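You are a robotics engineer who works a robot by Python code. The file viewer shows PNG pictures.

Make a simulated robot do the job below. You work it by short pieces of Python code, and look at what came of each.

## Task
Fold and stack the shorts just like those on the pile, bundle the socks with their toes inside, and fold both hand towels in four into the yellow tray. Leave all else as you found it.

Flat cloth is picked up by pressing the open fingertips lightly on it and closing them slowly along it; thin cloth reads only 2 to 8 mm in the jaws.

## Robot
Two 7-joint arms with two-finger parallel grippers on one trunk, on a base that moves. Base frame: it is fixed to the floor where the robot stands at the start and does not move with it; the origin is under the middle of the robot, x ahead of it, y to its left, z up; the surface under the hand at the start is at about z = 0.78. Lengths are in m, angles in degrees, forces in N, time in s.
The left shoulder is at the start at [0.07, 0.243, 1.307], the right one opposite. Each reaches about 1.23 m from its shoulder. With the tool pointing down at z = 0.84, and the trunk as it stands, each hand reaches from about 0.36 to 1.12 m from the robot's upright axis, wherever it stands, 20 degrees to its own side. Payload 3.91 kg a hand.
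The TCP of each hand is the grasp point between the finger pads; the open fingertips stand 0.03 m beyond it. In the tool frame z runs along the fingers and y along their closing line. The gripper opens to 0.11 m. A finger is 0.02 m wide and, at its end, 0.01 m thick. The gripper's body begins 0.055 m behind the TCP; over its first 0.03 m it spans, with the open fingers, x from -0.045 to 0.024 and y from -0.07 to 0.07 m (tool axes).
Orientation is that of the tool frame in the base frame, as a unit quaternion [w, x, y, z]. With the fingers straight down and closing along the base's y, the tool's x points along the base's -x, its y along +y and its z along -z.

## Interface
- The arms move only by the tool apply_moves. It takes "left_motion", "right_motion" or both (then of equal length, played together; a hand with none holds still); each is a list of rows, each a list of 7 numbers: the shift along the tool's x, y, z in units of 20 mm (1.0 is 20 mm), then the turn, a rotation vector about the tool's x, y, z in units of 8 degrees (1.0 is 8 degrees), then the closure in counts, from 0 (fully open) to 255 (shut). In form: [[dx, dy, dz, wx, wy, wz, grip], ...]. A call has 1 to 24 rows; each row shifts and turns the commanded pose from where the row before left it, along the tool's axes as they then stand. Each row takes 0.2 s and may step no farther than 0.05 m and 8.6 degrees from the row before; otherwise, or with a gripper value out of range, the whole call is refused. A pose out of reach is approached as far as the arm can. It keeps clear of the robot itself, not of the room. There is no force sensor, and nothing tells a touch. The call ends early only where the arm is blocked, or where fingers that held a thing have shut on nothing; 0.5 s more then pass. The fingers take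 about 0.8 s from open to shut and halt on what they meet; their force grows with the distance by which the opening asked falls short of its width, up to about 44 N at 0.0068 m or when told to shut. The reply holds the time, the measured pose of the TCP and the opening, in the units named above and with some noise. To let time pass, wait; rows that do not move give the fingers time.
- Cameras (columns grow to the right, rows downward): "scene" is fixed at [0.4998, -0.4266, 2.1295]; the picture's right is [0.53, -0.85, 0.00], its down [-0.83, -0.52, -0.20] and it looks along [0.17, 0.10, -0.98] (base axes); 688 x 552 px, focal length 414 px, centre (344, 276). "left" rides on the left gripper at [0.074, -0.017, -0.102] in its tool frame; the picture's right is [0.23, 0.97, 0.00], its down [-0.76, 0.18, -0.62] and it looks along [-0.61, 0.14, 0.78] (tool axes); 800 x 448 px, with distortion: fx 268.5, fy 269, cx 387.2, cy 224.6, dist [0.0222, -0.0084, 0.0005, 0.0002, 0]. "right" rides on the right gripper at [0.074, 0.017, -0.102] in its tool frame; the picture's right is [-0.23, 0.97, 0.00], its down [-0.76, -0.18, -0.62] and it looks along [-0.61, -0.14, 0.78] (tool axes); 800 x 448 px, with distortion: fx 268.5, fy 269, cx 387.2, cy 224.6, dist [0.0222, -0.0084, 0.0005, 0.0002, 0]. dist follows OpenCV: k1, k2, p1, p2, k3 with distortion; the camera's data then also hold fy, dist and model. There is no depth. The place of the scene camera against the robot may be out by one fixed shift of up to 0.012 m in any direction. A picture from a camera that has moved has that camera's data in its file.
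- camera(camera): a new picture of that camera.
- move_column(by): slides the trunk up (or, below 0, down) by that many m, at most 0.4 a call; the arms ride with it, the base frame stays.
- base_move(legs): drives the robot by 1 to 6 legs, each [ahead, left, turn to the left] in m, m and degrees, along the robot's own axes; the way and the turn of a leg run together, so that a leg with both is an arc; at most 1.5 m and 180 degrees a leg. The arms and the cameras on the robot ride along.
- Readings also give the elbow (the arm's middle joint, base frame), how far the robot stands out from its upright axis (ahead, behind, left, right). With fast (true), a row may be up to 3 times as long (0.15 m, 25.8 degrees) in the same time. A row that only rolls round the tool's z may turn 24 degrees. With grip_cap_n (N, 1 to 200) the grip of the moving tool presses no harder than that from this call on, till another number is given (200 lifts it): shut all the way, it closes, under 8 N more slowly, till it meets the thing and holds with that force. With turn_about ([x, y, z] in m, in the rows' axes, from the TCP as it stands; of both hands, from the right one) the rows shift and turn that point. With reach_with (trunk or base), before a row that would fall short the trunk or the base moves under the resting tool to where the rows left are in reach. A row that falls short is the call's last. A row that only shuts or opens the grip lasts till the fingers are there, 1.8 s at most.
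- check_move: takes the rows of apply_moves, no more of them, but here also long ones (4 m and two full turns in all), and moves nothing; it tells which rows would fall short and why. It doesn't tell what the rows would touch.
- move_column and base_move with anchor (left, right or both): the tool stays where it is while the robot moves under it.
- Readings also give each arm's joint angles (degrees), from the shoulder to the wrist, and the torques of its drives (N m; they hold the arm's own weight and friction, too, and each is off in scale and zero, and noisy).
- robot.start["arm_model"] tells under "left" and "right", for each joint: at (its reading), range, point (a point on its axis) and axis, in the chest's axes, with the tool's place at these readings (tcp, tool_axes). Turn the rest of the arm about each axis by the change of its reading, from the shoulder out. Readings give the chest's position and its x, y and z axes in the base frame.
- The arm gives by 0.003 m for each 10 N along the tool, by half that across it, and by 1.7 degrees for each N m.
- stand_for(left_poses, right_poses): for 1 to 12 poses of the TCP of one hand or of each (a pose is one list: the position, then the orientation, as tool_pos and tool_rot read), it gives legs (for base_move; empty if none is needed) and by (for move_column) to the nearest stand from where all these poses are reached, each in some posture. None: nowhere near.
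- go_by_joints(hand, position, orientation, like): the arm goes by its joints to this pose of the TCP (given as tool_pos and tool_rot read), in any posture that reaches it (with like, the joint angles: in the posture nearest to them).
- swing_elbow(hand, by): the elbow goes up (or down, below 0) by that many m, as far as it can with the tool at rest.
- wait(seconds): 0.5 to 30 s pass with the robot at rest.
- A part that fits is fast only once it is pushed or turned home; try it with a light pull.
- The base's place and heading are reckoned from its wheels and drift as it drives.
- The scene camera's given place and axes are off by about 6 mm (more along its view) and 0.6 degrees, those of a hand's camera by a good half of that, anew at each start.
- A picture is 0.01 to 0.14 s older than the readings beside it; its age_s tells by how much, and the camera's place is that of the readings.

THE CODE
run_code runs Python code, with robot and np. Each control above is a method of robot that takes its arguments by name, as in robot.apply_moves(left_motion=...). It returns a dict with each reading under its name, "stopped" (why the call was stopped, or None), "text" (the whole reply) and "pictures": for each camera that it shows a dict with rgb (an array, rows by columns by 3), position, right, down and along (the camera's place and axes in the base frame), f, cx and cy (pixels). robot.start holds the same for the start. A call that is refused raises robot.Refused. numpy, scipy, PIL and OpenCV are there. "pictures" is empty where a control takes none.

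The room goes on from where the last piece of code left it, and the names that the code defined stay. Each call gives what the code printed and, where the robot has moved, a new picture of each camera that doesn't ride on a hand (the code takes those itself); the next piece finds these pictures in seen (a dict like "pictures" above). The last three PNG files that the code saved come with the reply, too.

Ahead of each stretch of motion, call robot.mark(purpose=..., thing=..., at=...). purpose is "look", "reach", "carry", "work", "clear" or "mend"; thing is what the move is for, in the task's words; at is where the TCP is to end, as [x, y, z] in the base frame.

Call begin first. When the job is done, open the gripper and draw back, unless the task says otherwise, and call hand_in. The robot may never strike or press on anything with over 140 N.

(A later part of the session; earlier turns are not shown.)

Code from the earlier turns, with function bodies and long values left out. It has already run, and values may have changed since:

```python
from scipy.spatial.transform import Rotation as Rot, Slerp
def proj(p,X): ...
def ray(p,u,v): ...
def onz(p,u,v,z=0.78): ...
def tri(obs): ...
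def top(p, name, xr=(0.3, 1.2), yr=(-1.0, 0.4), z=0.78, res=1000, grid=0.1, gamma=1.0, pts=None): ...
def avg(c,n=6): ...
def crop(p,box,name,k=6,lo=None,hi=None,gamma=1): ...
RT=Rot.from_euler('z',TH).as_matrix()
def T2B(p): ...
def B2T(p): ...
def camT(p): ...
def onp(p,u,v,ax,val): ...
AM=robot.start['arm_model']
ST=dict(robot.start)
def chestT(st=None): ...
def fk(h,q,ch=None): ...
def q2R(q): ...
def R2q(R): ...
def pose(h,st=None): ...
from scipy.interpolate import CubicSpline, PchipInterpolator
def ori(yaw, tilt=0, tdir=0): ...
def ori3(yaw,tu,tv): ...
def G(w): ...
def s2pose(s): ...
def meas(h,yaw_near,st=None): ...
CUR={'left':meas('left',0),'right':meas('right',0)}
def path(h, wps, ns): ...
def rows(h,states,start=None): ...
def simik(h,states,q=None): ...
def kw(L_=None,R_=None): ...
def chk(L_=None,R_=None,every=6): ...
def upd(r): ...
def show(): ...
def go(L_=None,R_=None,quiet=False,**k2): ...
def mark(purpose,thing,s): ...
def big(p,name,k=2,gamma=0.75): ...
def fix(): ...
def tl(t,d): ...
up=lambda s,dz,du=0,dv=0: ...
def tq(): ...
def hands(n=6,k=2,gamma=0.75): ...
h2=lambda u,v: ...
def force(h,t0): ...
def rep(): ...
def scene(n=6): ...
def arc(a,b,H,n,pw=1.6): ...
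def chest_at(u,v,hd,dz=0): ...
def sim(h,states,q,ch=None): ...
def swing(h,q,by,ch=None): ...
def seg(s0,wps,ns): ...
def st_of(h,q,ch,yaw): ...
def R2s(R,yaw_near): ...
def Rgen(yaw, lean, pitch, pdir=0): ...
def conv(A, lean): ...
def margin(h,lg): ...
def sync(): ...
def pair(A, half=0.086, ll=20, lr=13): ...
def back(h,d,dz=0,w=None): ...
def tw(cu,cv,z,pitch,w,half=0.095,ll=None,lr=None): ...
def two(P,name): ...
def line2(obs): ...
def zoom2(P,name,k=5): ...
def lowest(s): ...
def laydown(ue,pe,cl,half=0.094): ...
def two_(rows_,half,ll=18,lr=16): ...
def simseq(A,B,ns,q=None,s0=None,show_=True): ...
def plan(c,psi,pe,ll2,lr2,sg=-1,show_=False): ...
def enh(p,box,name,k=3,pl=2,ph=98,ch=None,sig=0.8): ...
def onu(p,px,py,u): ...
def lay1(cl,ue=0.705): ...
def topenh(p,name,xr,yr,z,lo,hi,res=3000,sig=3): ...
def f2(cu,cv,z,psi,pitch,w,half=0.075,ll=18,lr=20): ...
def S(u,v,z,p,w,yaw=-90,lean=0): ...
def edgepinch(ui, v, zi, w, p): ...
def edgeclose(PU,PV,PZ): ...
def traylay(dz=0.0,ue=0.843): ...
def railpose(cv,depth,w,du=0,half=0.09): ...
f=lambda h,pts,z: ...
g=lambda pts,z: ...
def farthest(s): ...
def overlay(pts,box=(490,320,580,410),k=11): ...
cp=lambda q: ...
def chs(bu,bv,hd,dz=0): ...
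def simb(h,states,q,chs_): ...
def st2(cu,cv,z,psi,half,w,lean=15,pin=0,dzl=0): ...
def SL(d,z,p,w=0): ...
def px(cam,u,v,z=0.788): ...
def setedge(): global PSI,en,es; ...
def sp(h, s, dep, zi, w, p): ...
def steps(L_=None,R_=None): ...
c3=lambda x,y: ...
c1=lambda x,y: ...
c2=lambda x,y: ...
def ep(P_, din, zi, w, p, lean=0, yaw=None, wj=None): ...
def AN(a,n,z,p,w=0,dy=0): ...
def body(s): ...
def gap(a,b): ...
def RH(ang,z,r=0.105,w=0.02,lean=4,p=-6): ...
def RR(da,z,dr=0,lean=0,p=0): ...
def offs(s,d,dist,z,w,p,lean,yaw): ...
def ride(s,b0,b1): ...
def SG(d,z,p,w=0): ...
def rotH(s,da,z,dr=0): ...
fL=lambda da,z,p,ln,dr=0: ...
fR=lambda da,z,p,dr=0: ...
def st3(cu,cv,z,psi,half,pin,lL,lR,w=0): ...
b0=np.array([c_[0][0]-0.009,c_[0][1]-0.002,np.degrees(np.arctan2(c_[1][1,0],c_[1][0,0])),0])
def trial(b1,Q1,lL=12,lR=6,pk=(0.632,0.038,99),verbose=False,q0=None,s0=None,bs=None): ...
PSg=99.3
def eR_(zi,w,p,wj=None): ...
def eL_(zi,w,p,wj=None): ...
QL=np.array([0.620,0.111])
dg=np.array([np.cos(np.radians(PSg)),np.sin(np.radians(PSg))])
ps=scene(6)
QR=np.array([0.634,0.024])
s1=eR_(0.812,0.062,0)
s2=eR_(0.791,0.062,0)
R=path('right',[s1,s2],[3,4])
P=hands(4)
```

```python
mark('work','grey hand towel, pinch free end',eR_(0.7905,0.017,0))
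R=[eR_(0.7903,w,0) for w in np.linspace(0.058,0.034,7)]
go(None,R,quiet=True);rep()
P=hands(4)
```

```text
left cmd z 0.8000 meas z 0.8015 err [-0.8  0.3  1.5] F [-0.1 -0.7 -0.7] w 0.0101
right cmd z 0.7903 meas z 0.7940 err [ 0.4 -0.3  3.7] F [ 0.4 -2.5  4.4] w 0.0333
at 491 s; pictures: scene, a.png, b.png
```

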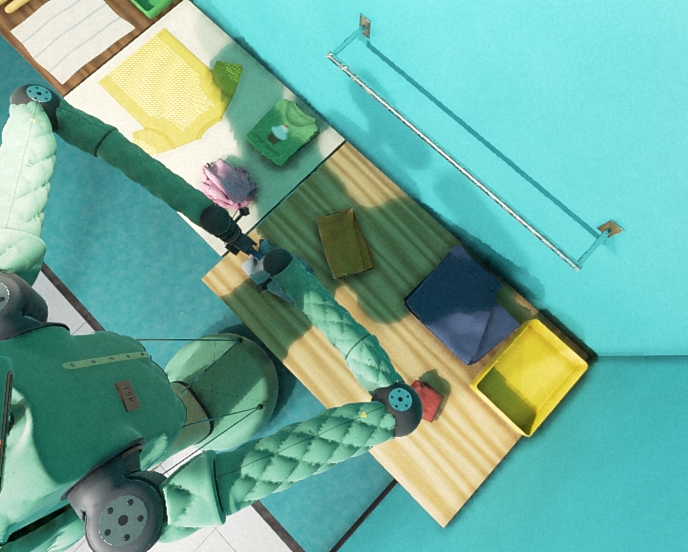

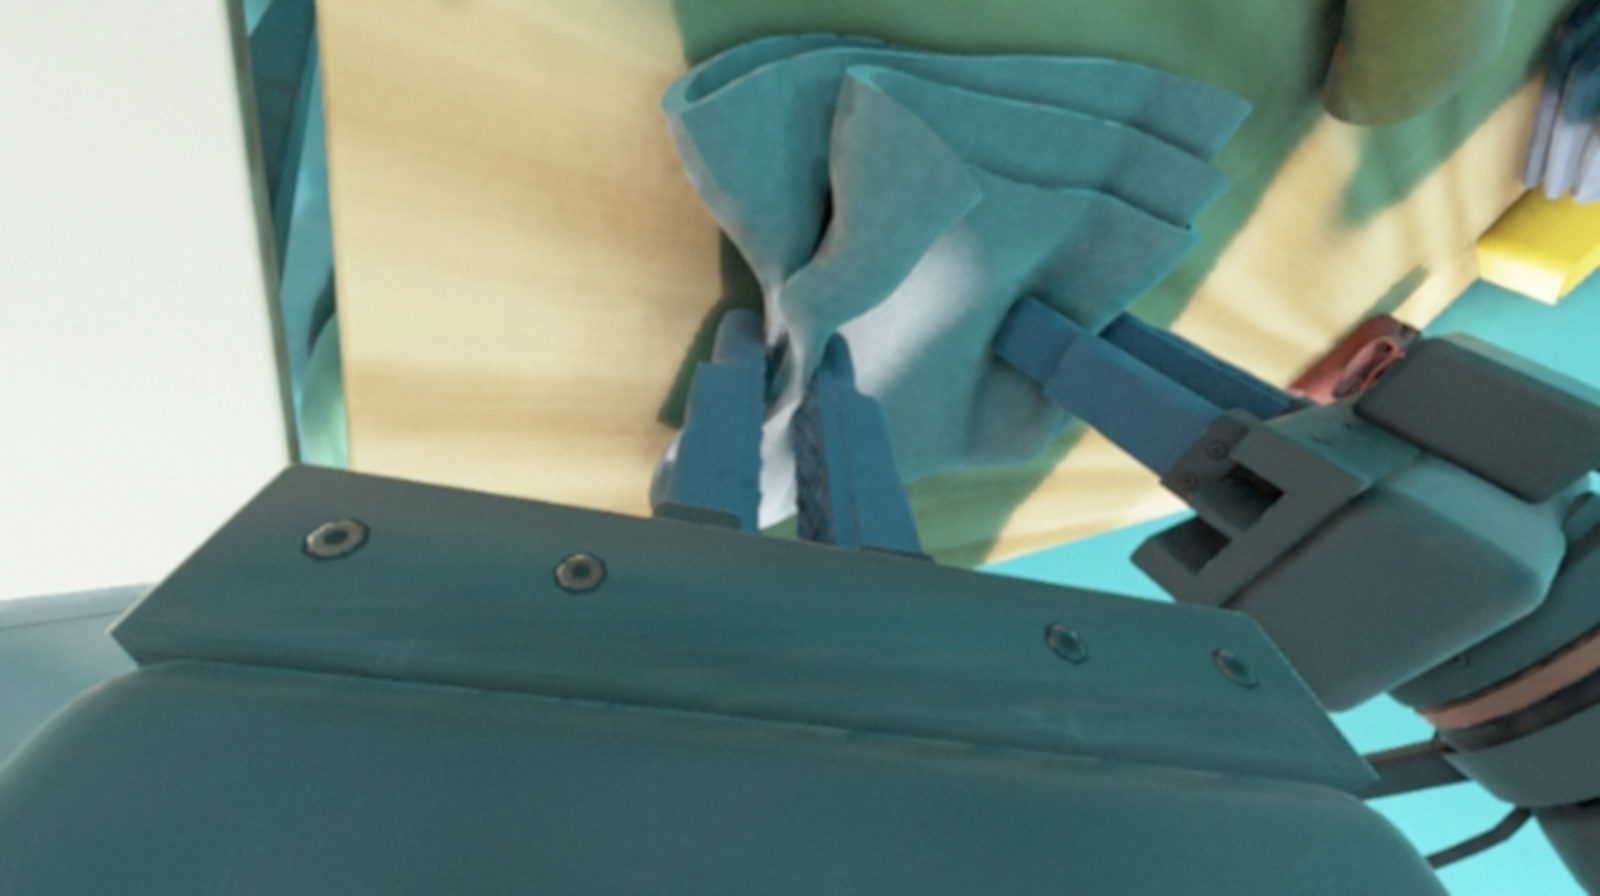

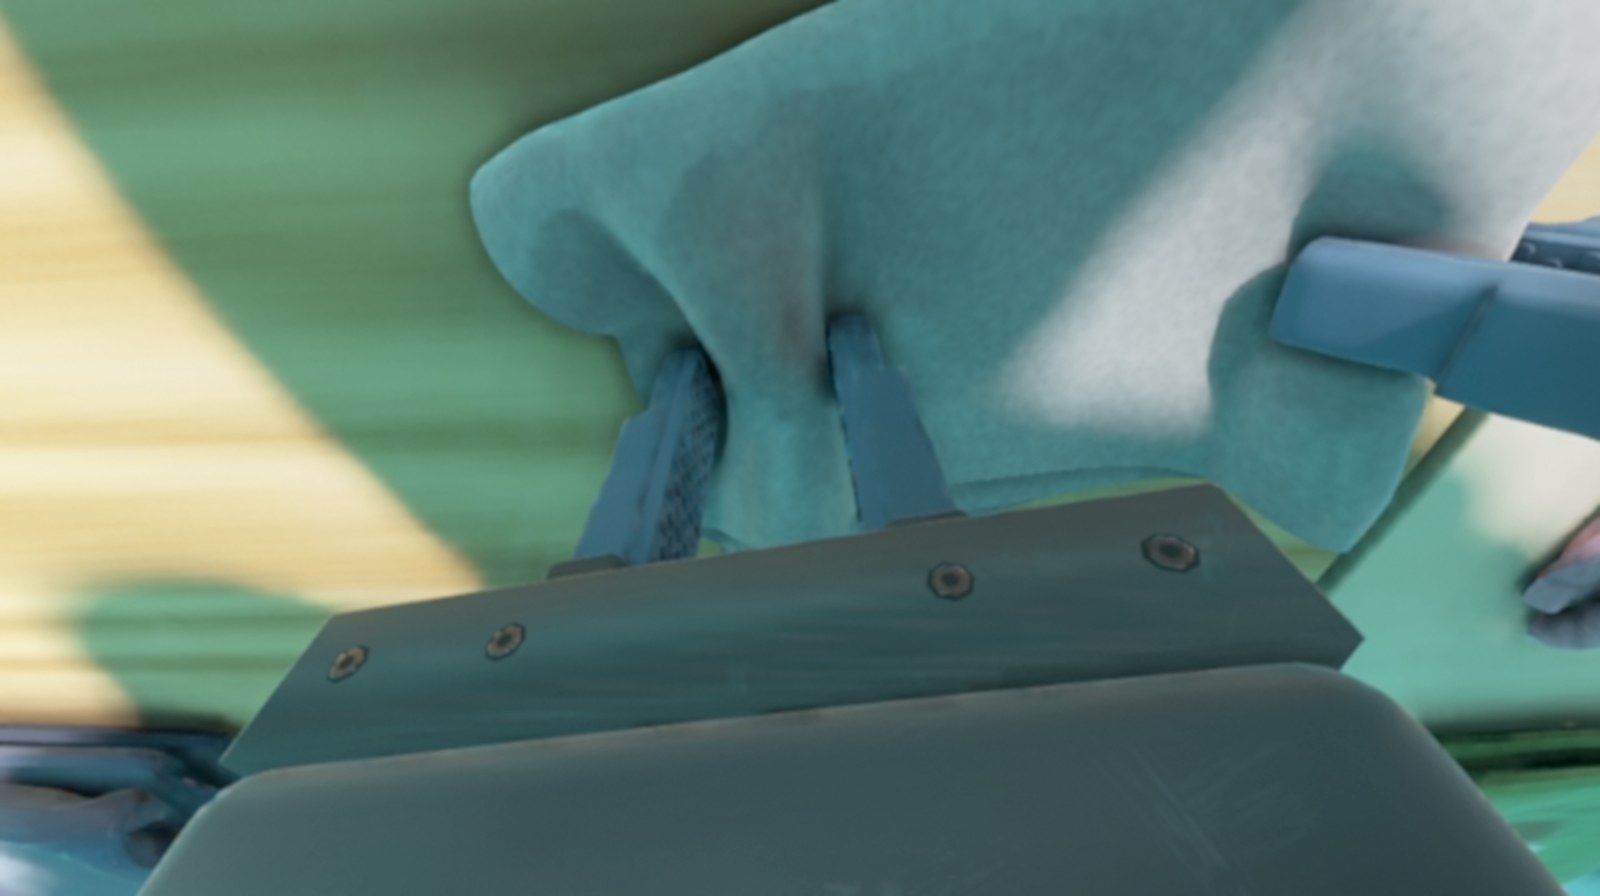

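```python
R=[eR_(0.7900,w,0) for w in (0.030,0.026,0.022)]+[eR_(0.790,0.019,0,wj=0.016),eR_(0.790,0.017,0,wj=0.010),eR_(0.790,0.017,0,wj=0.0),eR_(0.790,0.017,0,wj=0.0)]
r=go(None,R,quiet=True);rep()
P=hands(4)
```

```text
left cmd z 0.8000 meas z 0.8016 err [-0.8  0.4  1.6] F [-0.5 -0.6  0.3] w 0.0101
right cmd z 0.7900 meas z 0.7945 err [0.5 0.2 4.5] F [ 1.  -3.3  7.5] w 0.0146
at 494 s; pictures: scene, a.png, b.png
```

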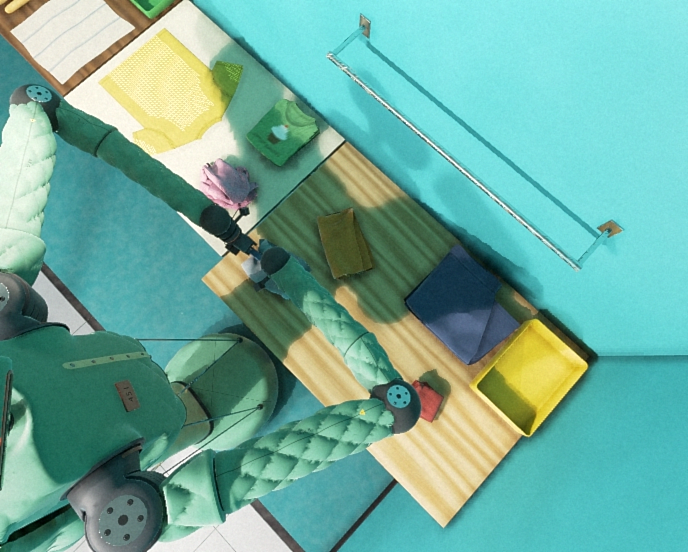

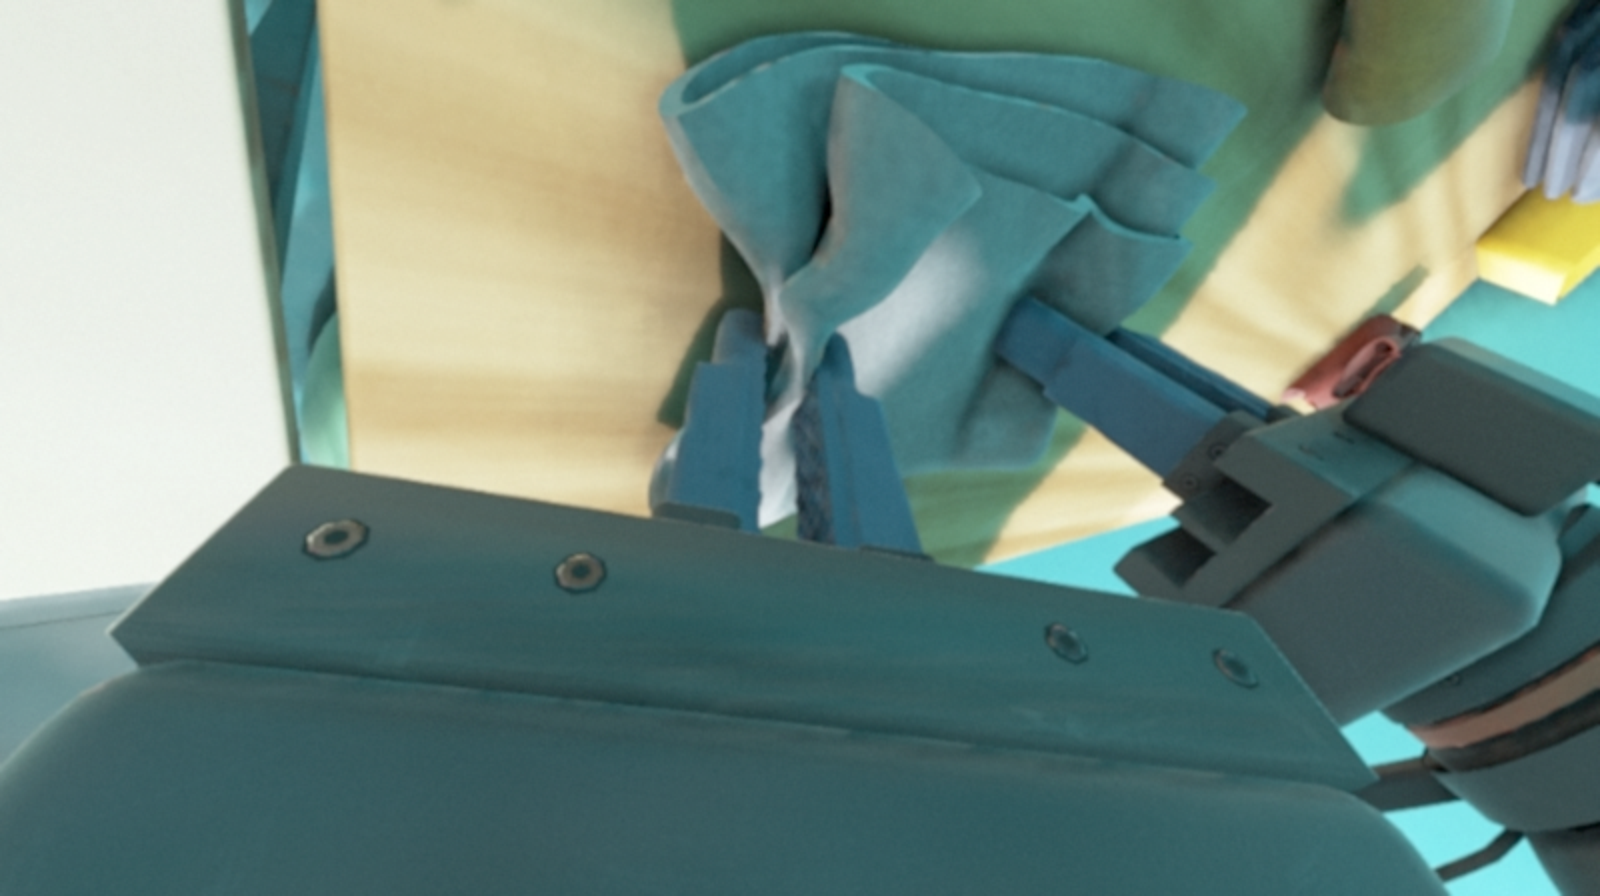

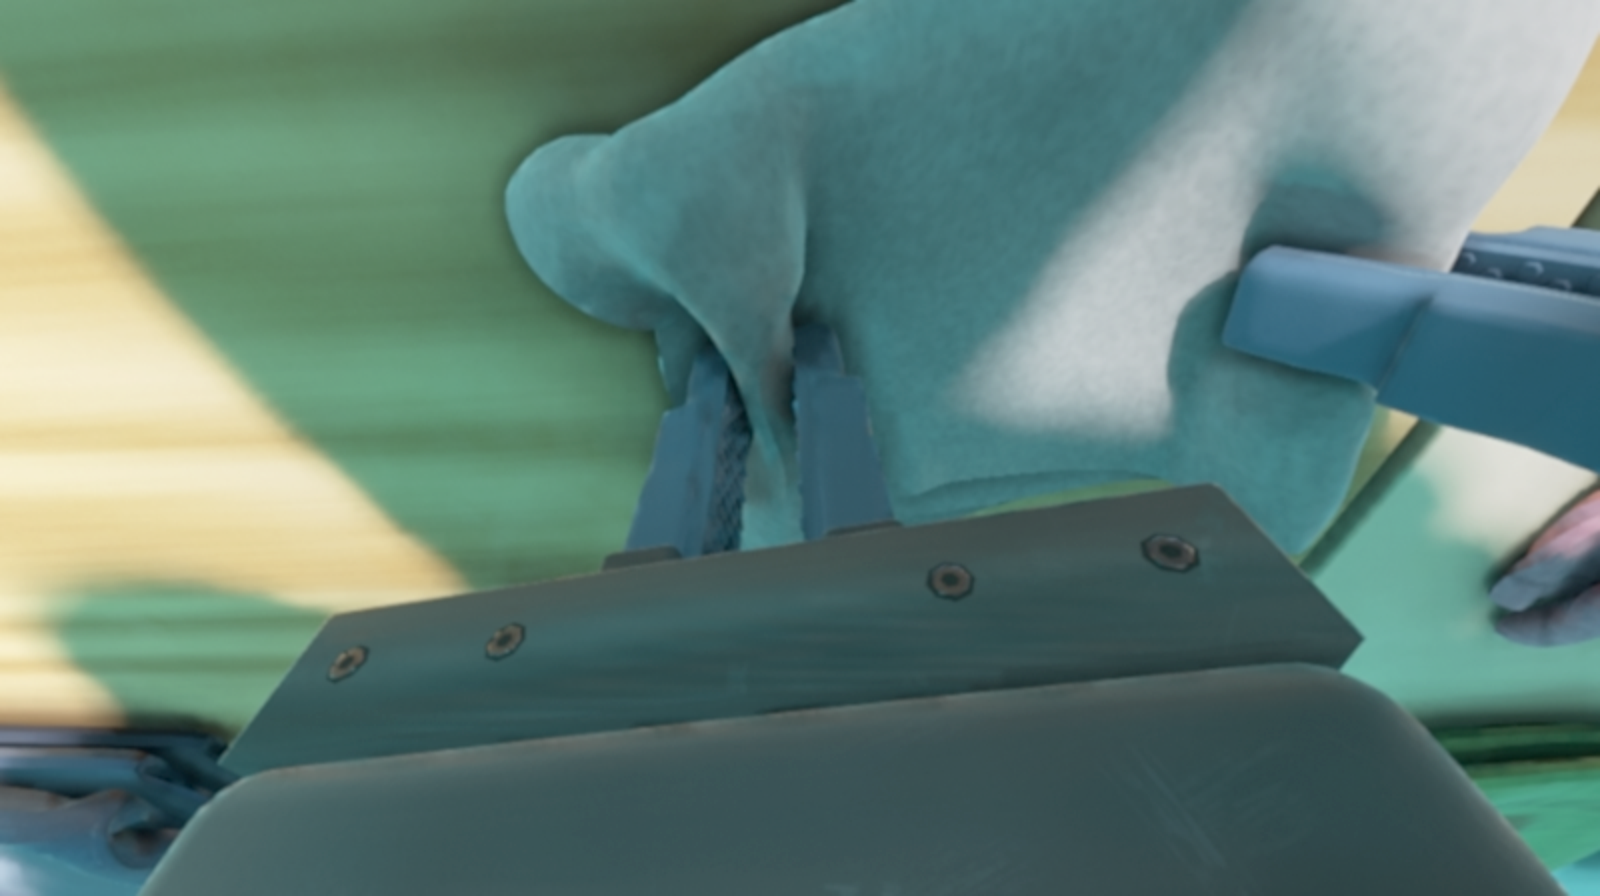

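```python
a1=st3(0.626,0.0735,0.815,99.3,0.0585,22,0,0); a2=st3(0.628,0.07,0.86,98,0.058,22,2,0)
a1[0]=CUR['left'].copy();a1[0][2]=0.815; a1[1]=S(0.6354,0.0156,0.812,7,0,yaw=9.3)
print(a1,a2,gap(*a1),gap(*a2))
mark('carry','grey hand towel',a2[0])
L=path('left',[a1[0],a2[0]],[3,4]);R=path('right',[a1[1],a2[1]],[3,4]);steps(L,R)
print([round(gap(l,r_),3) for l,r_ in zip(L,R)])
r=go(L,R,quiet=True);rep()
P=hands(4)
```

```text
[array([  0.6168,   0.1314,   0.815 , 189.3   ,   4.8481, -29.6057,   0.    ]), array([ 0.6354,  0.0156,  0.812 ,  9.3   , -1.1312,  6.908 ,  0.    ])] [array([  0.6199,   0.1274,   0.86  , 187.6112,   4.9446, -21.5256,   0.    ]), array([ 0.6361,  0.0126,  0.86  ,  8.    , -3.0618, 21.7859,  0.    ])] 0.04258611345543604 0.04996411395135313
left_motion 7 max step 0.015 m 3.1 deg
right_motion 7 max step 0.014 m 4.4 deg
[np.float64(0.034), np.float64(0.038), np.float64(0.043), np.float64(0.046), np.float64(0.047), np.float64(0.048), np.float64(0.05)]
left cmd z 0.8600 meas z 0.8617 err [-1.1 -1.   1.7] F [-3.6  5.9  3. ] w 0.0101
right cmd z 0.8600 meas z 0.8615 err [0.5 0.3 1.5] F [ 2.6  2.3 -1.6] w 0.014
at 497 s; pictures: scene, a.png, b.png
```

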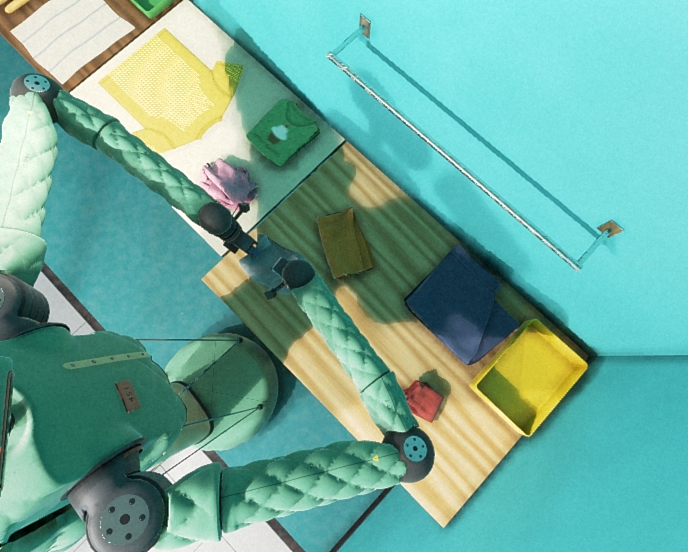

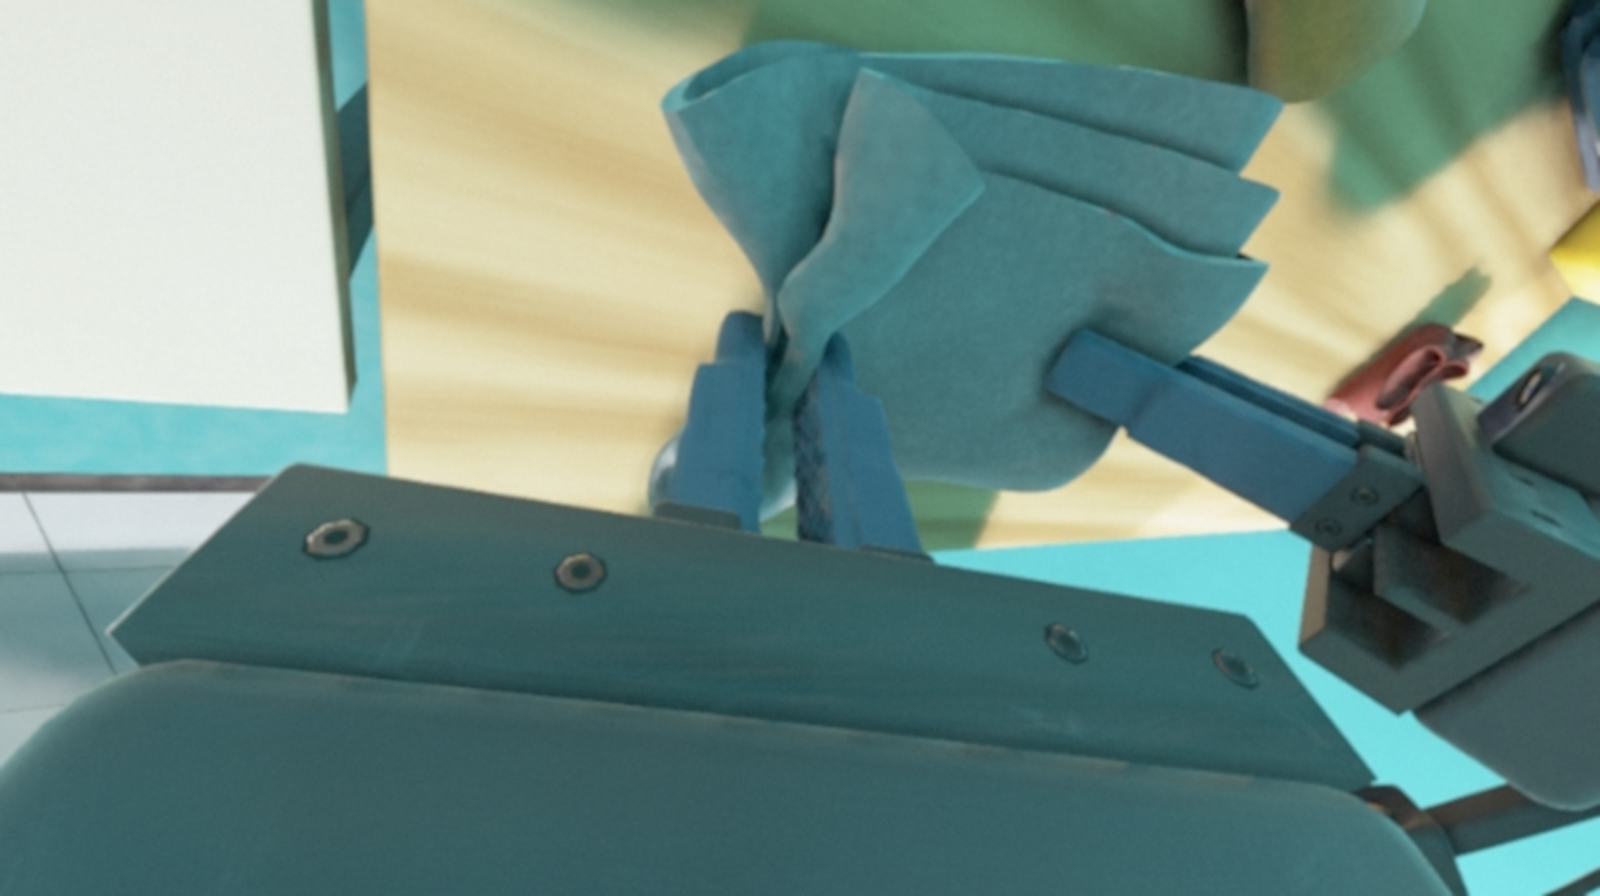

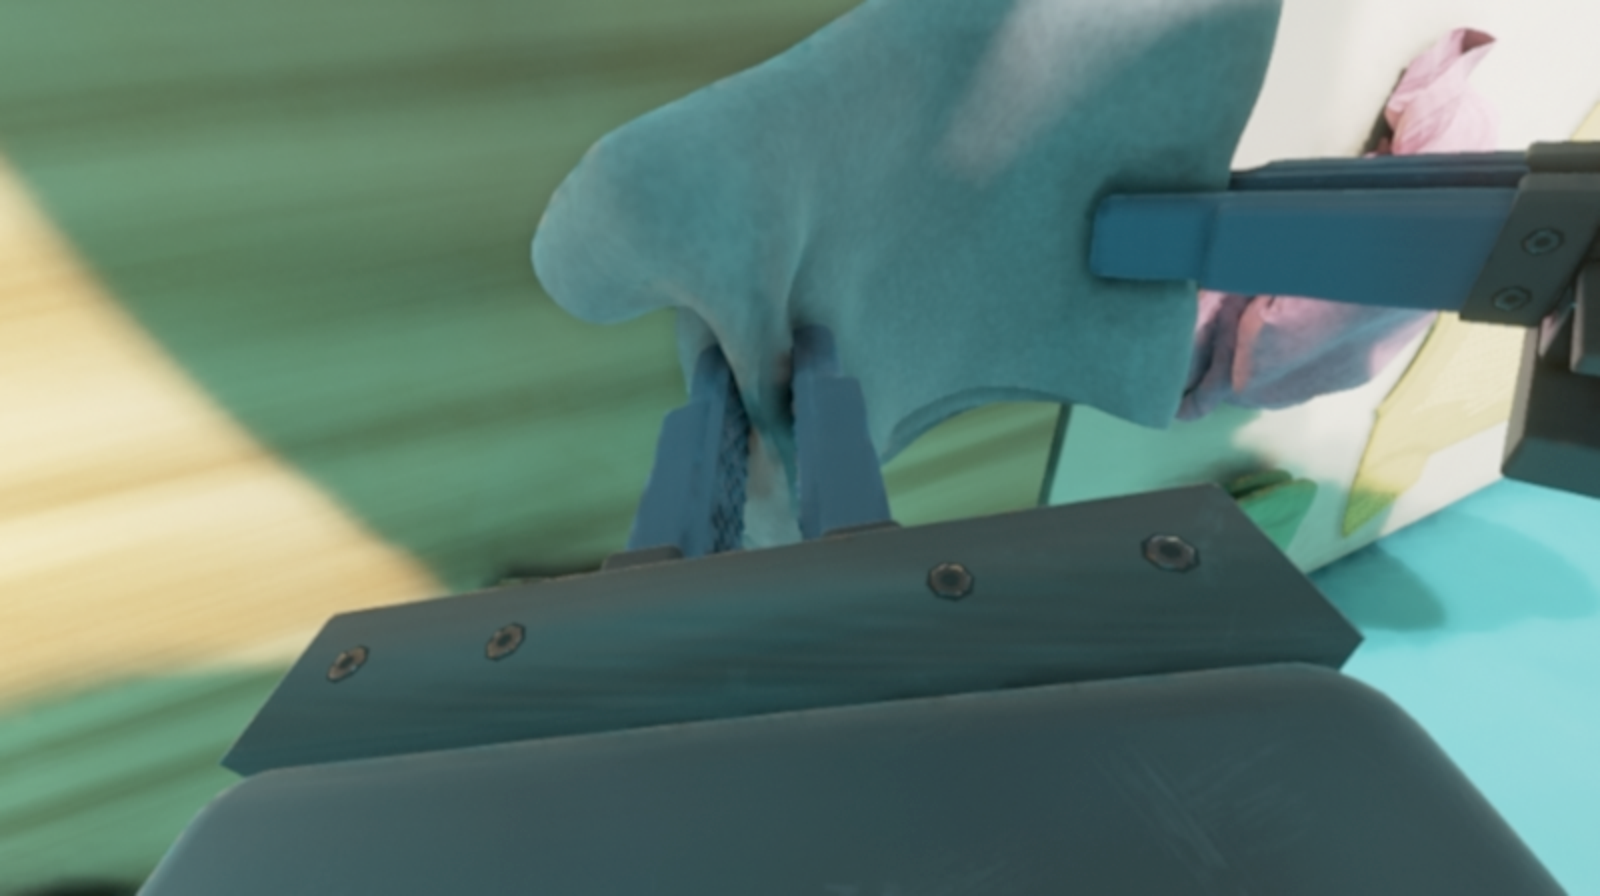

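```python
def tray_states(uo,v,zf,psi=0,lL=12,lR=6,dist=0.116):
    # uo: right tip centre
    d=np.array([np.cos(np.radians(psi)),np.sin(np.radians(psi))])
    def Rs(du,z,p,w=0): return st3(uo+du*d[0],v+du*d[1],z,psi,0,p,lL,lR,w)[1]
    def Ls(du,z,p,w=0): return st3(uo+du*d[0],v+du*d[1],z,psi,0,p,lL,lR,w)[0]
    return Ls,Rs
def trial2(b1,Q1,lL=12,lR=6,verbose=False):
    b1=np.array(b1,float);out=[]
    W1=[st3(0.66,0.0,0.92,88,0.057,21,4,1),st3(*Q1[:2],0.96,Q1[2],0.057,20,8,3)]
    Ls,Rs=tray_states(0.865,-0.742,0.787,0,lL,lR)
    W3=[st3(0.90,-0.62,0.965,10,0.057,18,lL,lR),st3(0.922,-0.742,0.93,0,0.057,17,lL,lR),[Ls(0.11,0.835,17),Rs(0,0.80,15)],[Ls(0.163,0.807,8),Rs(0.023,0.806,15)]]
    for i,h in enumerate(('left','right')):
        S1=seg(CUR[h],[w[i] for w in W1],[5,12]);l1=sim(h,S1,ST[h+'_joint angles'],chs(*b0))
        l2=simb(h,[S1[-1]]*15,l1[-1][0],[chs(*(b0+(b1-b0)*(k+1)/15)) for k in range(15)])
        S3=seg(S1[-1],[w[i] for w in W3],[12,6,6,6]);l3=sim(h,S3,l2[-1][0],chs(*b1))
        lg=l1+l2+l3;rg=np.array(AM[h]['range']);Q=np.array([l[0] for l in lg]);E_=np.array([l[1] for l in lg]);m=np.minimum(Q-rg[:,0],rg[:,1]-Q).min(0)
        out.append('%s m%s v%.3f z%.2f e%.3f'%(h[0],m.round().astype(int),E_[:,1].min(),E_[:,2].min(),max(l[2] for l in lg)))
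        if verbose:
            for l in (l1[4],l1[-1],l2[-1],l3[11],l3[17],l3[23],l3[-1]): print('     ',h,l[0].round(),l[1].round(2))
    print(b1,*out)
print(b0)
trial2([0.135,-0.07,-55,0],(0.80,-0.28,45),verbose=True)
trial2([0.135,-0.07,-55,0],(0.78,-0.24,50))
trial2([0.135,-0.05,-55,0],(0.80,-0.28,45))
trial2([0.135,-0.05,-50,0],(0.80,-0.28,45))
Ls,Rs=tray_states(0.865,-0.742,0.787)
for a,b in [(Ls(0.11,0.835,17),Rs(0,0.80,15)),(Ls(0.163,0.807,8),Rs(0.023,0.806,15,0.06))]:
    A=body(a);B=body(b);print(a.round(3),b.round(3),'gap %.3f'%gap(a,b),'umax %.3f vmin %.3f'%(A[:,0].max(),min(A[:,1].min(),B[:,1].min())),lowest(a),lowest(b))
```

```text
[ 0.061   0.0201 -6.0103  0.    ]
      left [  83.   50. -105.  126. -107.   55.   82.] [0.56 0.61 1.25]
      left [ 83.  13. -96.  80. -80.  66.  22.] [0.69 0.29 1.24]
      left [  84.   92. -102.  125.  -90.   57.   39.] [0.83 0.32 1.29]
      left [ 85.  49. -97.  76. -72.  67.  -5.] [ 0.91 -0.08  1.27]
      left [ 81.  29. -95.  45. -68.  74. -26.] [ 0.85 -0.25  1.23]
      left [ 76.  26. -95.  38. -68.  70. -31.] [ 0.82 -0.27  1.18]
      left [ 75.  22. -97.  30. -72.  66. -33.] [ 0.81 -0.29  1.17]
      right [  78.   42.  -99.  121. -101.   60. -105.] [ 0.49 -0.6   1.22]
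      right [  81.   61.  -96.  115. -104.   60.  -86.] [ 0.34 -0.71  1.26]
      right [  81.    1.  -96.   98. -103.   65.  -91.] [ 0.31 -0.68  1.22]
      right [  82.    5.  -94.   74. -103.   66.  -84.] [ 0.28 -0.71  1.24]
      right [  80.    2.  -94.   56. -102.   64.  -88.] [ 0.31 -0.69  1.22]
      right [  73.   -3.  -97.   45. -103.   59.  -93.] [ 0.33 -0.65  1.15]
      right [  73.   -7.  -96.   38. -102.   59.  -97.] [ 0.36 -0.62  1.15]
[  0.135  -0.07  -55.      0.   ] l m[84 36 40 14 49 41 83] v-0.292 z1.17 e0.000 r m[87 16 46 23 60 49 62] v-0.712 z1.15 e0.000
[  0.135  -0.07  -55.      0.   ] l m[83 42 40 13 49 41 83] v-0.292 z1.17 e0.000 r m[88 16 46 23 60 49 62] v-0.708 z1.15 e0.000
[  0.135  -0.05  -55.      0.   ] l m[84 36 40 14 49 40 83] v-0.315 z1.16 e0.000 r m[87 15 46 23 60 49 62] v-0.709 z1.15 e0.000
[  0.135  -0.05  -50.      0.   ] l m[84 27 40  3 49 37 83] v-0.338 z1.16 e0.036 r m[87 24 46 23 60 49 62] v-0.712 z1.15 e0.000
[  0.975  -0.742   0.835  88.2   -17.122 -11.644   0.   ] [  0.865  -0.742   0.8   -89.209  15.027  -5.862   0.   ] gap 0.030 umax 1.095 vmin -0.826 (np.float64(0.8851), np.float64(0.8301)) (np.float64(0.8611), np.float64(0.7964))
[  1.028  -0.742   0.807  89.158  -8.058 -11.921   0.   ] [  0.888  -0.742   0.806 -89.209  15.027  -5.862   0.06 ] gap 0.037 umax 1.115 vmin -0.824 (np.float64(0.8704), np.float64(0.8036)) (np.float64(0.8671), np.float64(0.7947))
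at 497 s; pictures: none, as the robot has not moved
```

```python
W1=[st3(0.66,0.0,0.92,88,0.057,21,4,1),st3(0.78,-0.24,0.96,50,0.057,20,8,3)]
L=path('left',[w[0] for w in W1],[5,12]);R=path('right',[w[1] for w in W1],[5,12]);steps(L,R)
d=np.linalg.norm(L[:,:3]-R[:,:3],axis=1);print(d.round(3),min(gap(a,b) for a,b in zip(L,R)))
# rigid interpolation of the stretcher instead
par=PchipInterpolator([0,5,17],np.array([[0.628,0.07,0.86,98,0.058,22,2,0],[0.66,0.0,0.92,88,0.057,21,4,1],[0.78,-0.24,0.96,50,0.057,20,8,3]]),axis=0)(np.arange(1,18))
LR=[st3(*p_) for p_ in par];L=np.array([x[0] for x in LR]);R=np.array([x[1] for x in LR]);steps(L,R)
c=robot.check_move(**kw(L,R));print(c['text'][:400])
mark('carry','grey hand towel',L[-1])
r=go(L,R)
P=hands(3)
```

```text
left_motion 17 max step 0.030 m 3.9 deg
right_motion 17 max step 0.023 m 3.9 deg
[0.116 0.116 0.115 0.115 0.114 0.113 0.113 0.112 0.112 0.111 0.111 0.11  0.111 0.111 0.111 0.113 0.114] 0.03602337227232665
left_motion 17 max step 0.031 m 3.9 deg
right_motion 17 max step 0.023 m 3.9 deg
every row is in reach
left tip [  0.8171  -0.1975   0.9587 138.7571  -7.2962 -19.8957   0.0098] err mm [ 0.4 -1.1 -1.3] elbow [0.68 0.35 1.26] q [ 85.  20. -98.  90. -82.  63.  32.]
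right tip [  0.7439  -0.2841   0.9606 -39.5771  14.8901  13.442    0.0137] err mm [ 0.5 -0.4  0.6] elbow [ 0.35 -0.7   1.26] q [  82.   60.  -96.  118. -104.   61.  -85.]
at 502 s; pictures: scene, a.png, b.png
```

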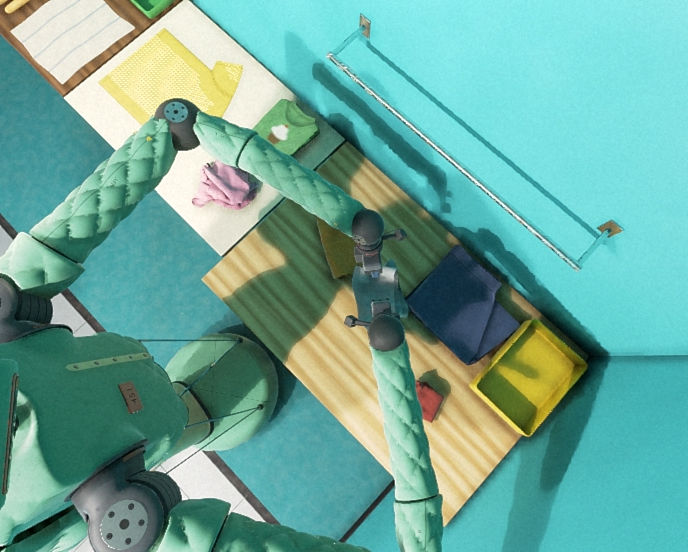

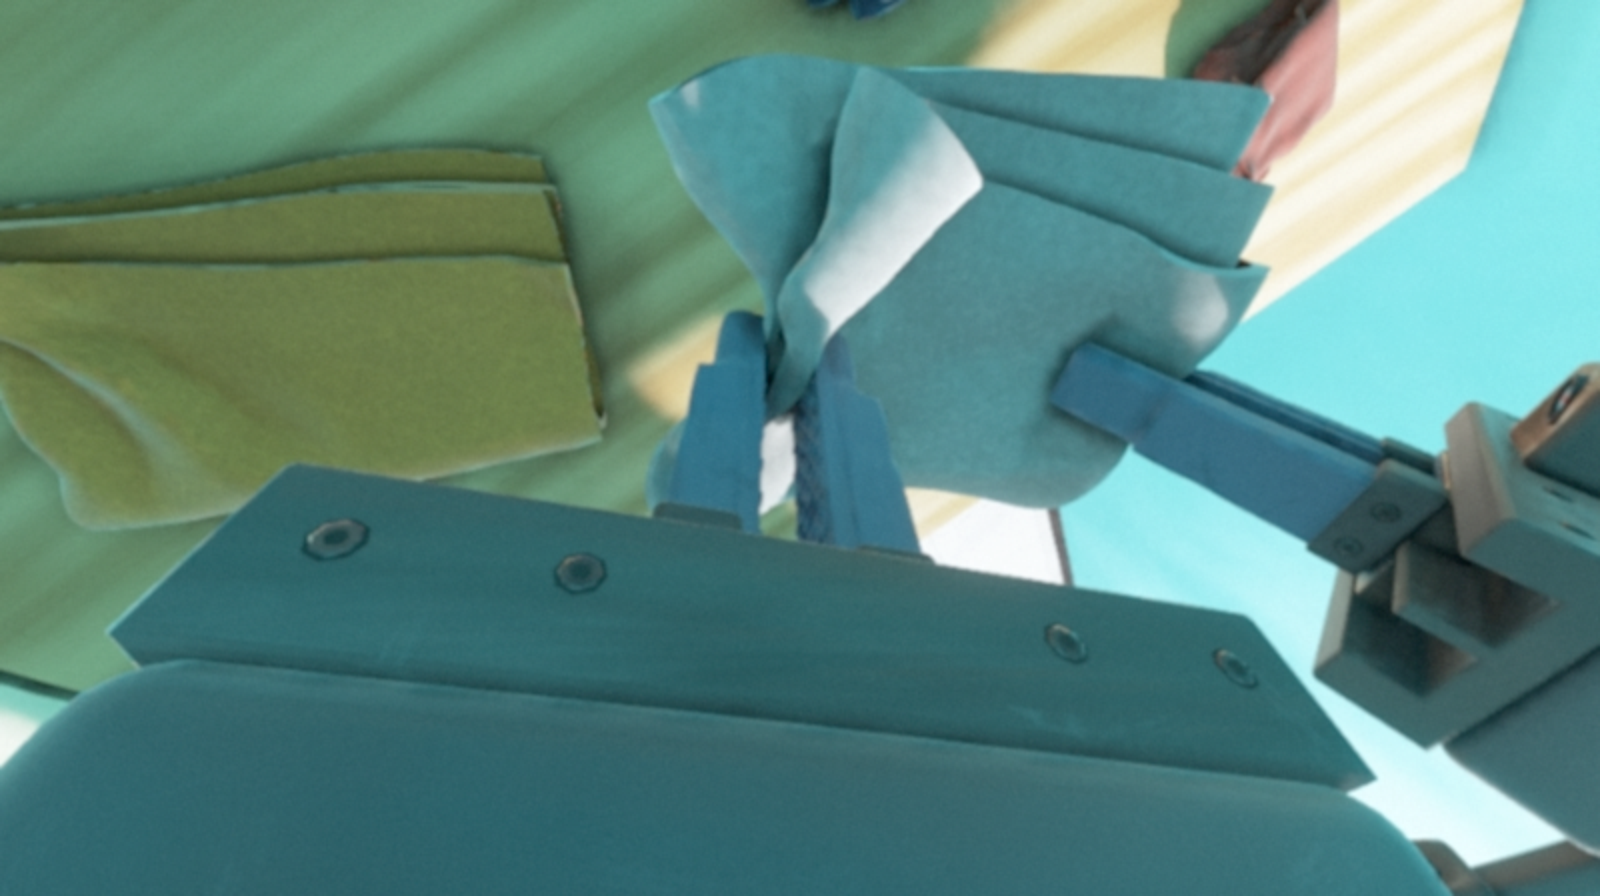

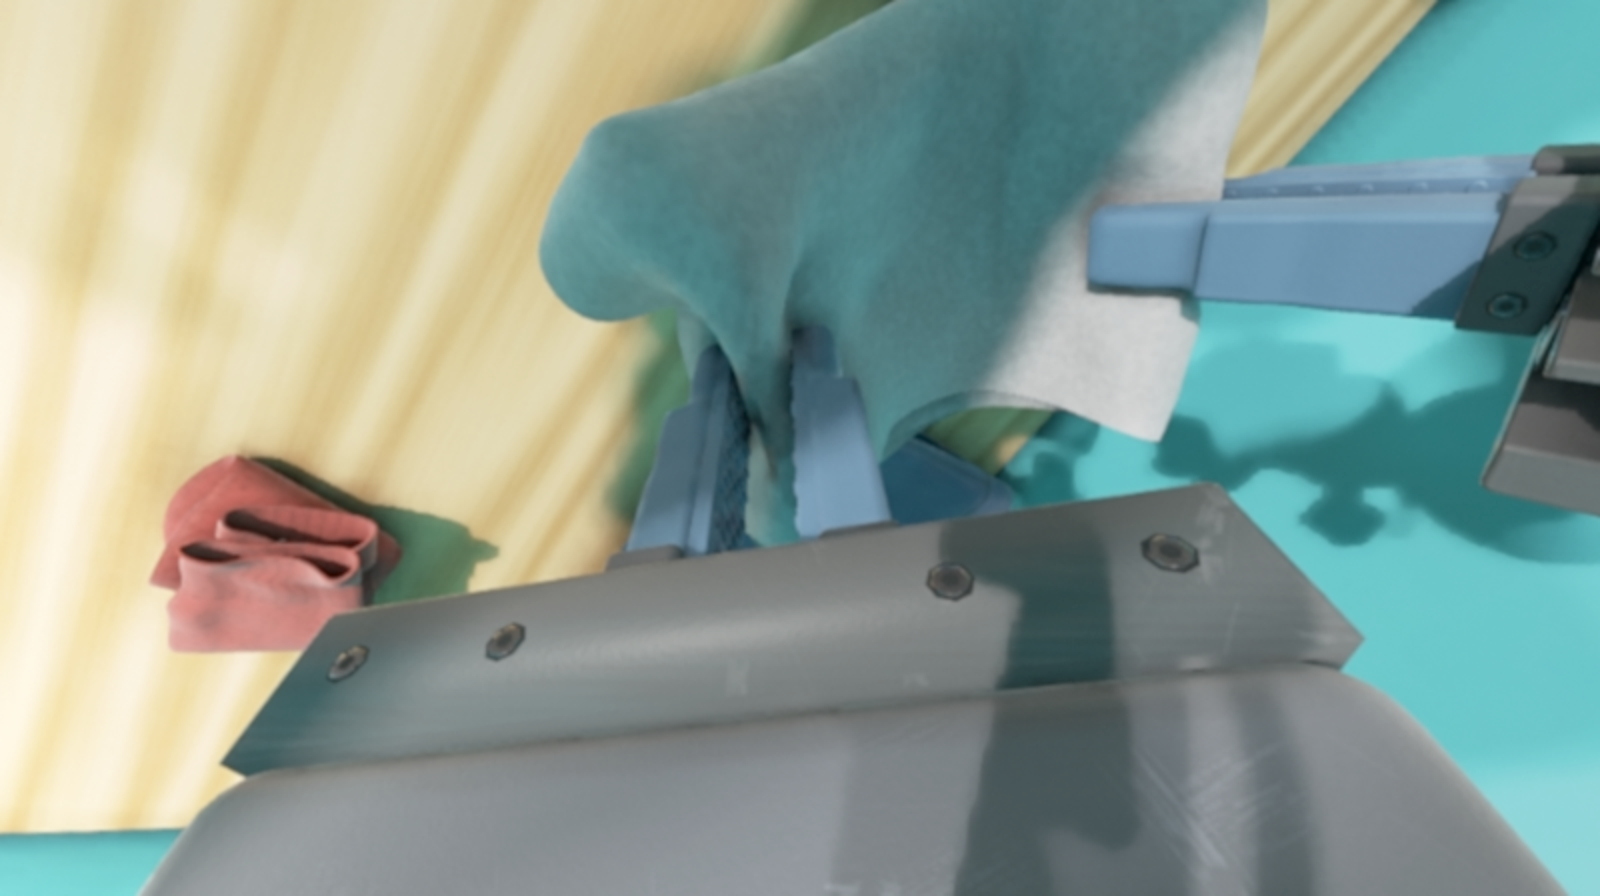

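```python
PO=P['left'];PG=P
b1=np.array([0.135,-0.07,-55,0.])
def simbase(bs):
    for h in CUR:
        l2=simb(h,[CUR[h]]*len(bs),ST[h+'_joint angles'],[chs(*b) for b in bs]);print(h,margin(h,l2),l2[-1][0].round(),l2[-1][1].round(2))
mid=np.array([b0[0],b0[1],b1[2],0])
simbase([b0+(mid-b0)*k/10 for k in range(1,11)]+[mid+(b1-mid)*k/10 for k in range(1,11)])
def arcleg(ba,bb):
    th=np.radians(bb[2]-ba[2]);c,s_=np.cos(np.radians(ba[2])),np.sin(np.radians(ba[2]));D=np.array([[c,s_],[-s_,c]])@(bb[:2]-ba[:2])
    A=np.array([[np.sin(th),-(1-np.cos(th))],[1-np.cos(th),np.sin(th)]])/th
    return [*np.linalg.solve(A,D),np.degrees(th)],D
print(arcleg(b0,b1))
Ls,Rs=tray_states(0.865,-0.742,0.787)
def bp(s):
    p,R=s2pose(s);return [float(x) for x in T2B(p)]+[float(x) for x in R2q(RT@R)]
r=robot.stand_for(left_poses=[bp(Ls(0.163,0.807,8))],right_poses=[bp(Rs(0,0.80,15))]);print(r['text'])
print(bp(CUR['left']),ST['left_tool_pos'] if 'left_tool_pos' in ST else [k for k in ST])
```

```text
left margin [ 84.  49.  43.  13.  71.  53. 128.] elbow zmin 1.26 vmin 0.35 err 0.000 maxdq 7 [  85.   98. -104.  131.  -93.   56.   44.] [0.8  0.36 1.3 ]
right margin [88. 22. 50. 30. 61. 50. 65.] elbow zmin 1.22 vmin -0.69 err 0.000 maxdq 6 [  81.   -1.  -97.  101. -102.   65.  -93.] [ 0.32 -0.67  1.22]
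([np.float64(0.11288748063940277), np.float64(-0.04131335596528834), np.float64(-48.98972514597096)], array([ 0.083 , -0.0819]))
legs: [[0.375, -0.3, 0.0], [0.0, 0.0, -15.0]]
by: 0.0
[0.7624080716595153, -0.3550885643974959, 0.987916427903891, 0.18578336422940878, 0.8769011824288484, -0.4430780006421789, -0.014516996156912225] [0.7627, -0.3565, 0.9867]
at 502 s; pictures: scene
```

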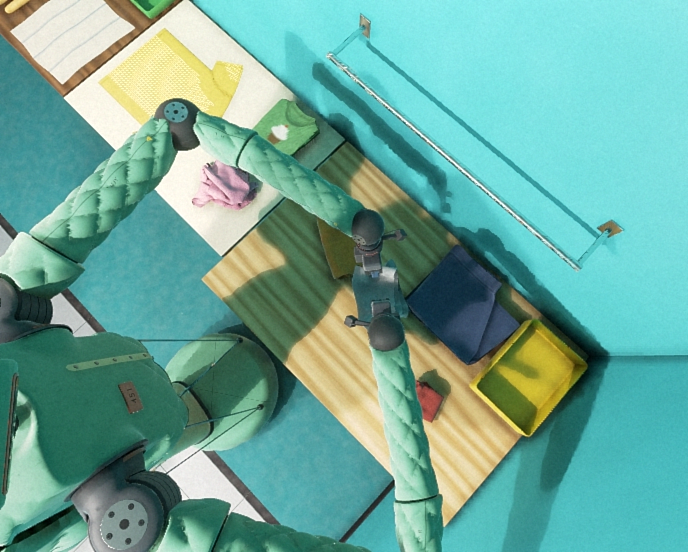

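```python
leg,_=arcleg(b0,b1);leg=[round(float(x),4) for x in leg]
simbase([np.r_[b0[:2]+ (lambda th:Rot.from_euler('z',b0[2],degrees=True).as_matrix()[:2,:2]@(np.array([[np.sin(th),-(1-np.cos(th))],[1-np.cos(th),np.sin(th)]])/np.radians(leg[2])@leg[:2]))(np.radians(leg[2])*k/12),b0[2]+leg[2]*k/12,0] for k in range(1,13)])
mark('carry','grey hand towel',CUR['left'])
r=robot.base_move(legs=[leg],anchor='both');upd(r);print(r['stopped'],r['text'][:900])
show();print(chestT())
P=hands(3)
```

```text
left margin [ 83.  48.  42.  13.  70.  53. 126.] elbow zmin 1.26 vmin 0.35 err 0.000 maxdq 7 [  86.   98. -105.  131.  -94.   56.   44.] [0.8  0.36 1.3 ]
right margin [89. 22. 50. 28. 60. 50. 79.] elbow zmin 1.21 vmin -0.70 err 0.000 maxdq 5 [  80.   -1.  -97.  101. -103.   65.  -93.] [ 0.32 -0.67  1.21]
None clock: 509.3
left_tool_pos: [0.77, -0.3429, 0.9866]
left_tool_rot: [0.184, 0.881, -0.435, -0.014]
left_gripper_width: 0.0098
left_joint angles: [81.6, 98.7, -100.2, 131.0, -93.0, 55.5, 43.5]
left_joint torques: [5.56, 7.38, 14.38, 6.19, -0.15, -0.61, -0.24]
left_elbow: [0.841, 0.201, 1.305]
right_tool_pos: [0.6672, -0.4291, 0.9889]
right_tool_rot: [0.096, 0.422, 0.89, 0.145]
right_gripper_width: 0.0137
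right_joint angles: [81.1, -0.9, -96.3, 100.9, -102.5, 65.5, -92.1]
right_joint torques: [53.56, -3.21, 18.22, 3.4, -0.34, -0.65, 0.05]
right_elbow: [0.181, -0.726, 1.217]
trunk travel left (down, up): [-0.75, 0.19]
robot x, y, heading: [0.1163, -0.0964, -66.3]
stands out: [0.69, 0.27, 0.87, 0.3]
chest position: [0.1268, -0.0998, 1.304]
chest axes: [[0.406, -0.9139, -0.0069], [0.9138, 0.406, -0.0058], [0.0081, -0.0039, 1.0]]
left tip [  0.8216  -0.1828   0.9586 139.6436  -6.7253 -20.1827   0.0098] err mm [ 5.  13.6 -1.4] elbow [0.78 0.37 1.3 ] q [  82.   99. -100.  131.  -93.   56.   44.]
right tip [  0.7503  -0.2714   0.9607 -38.5366  14.5678  13.7397   0.0137] err mm [ 6.9 12.3  0.7] elbow [ 0.33 -0.67  1.22] q [  81.   -1.  -96.  101. -102.   66.  -92.]
(array([ 0.145 , -0.0708,  1.304 ]), array([[ 0.59  ,  0.8074,  0.0087],
       [-0.8075,  0.5899, -0.0021],
       [-0.0069, -0.0058,  1.    ]]))
at 510 s; pictures: scene, a.png, b.png
```

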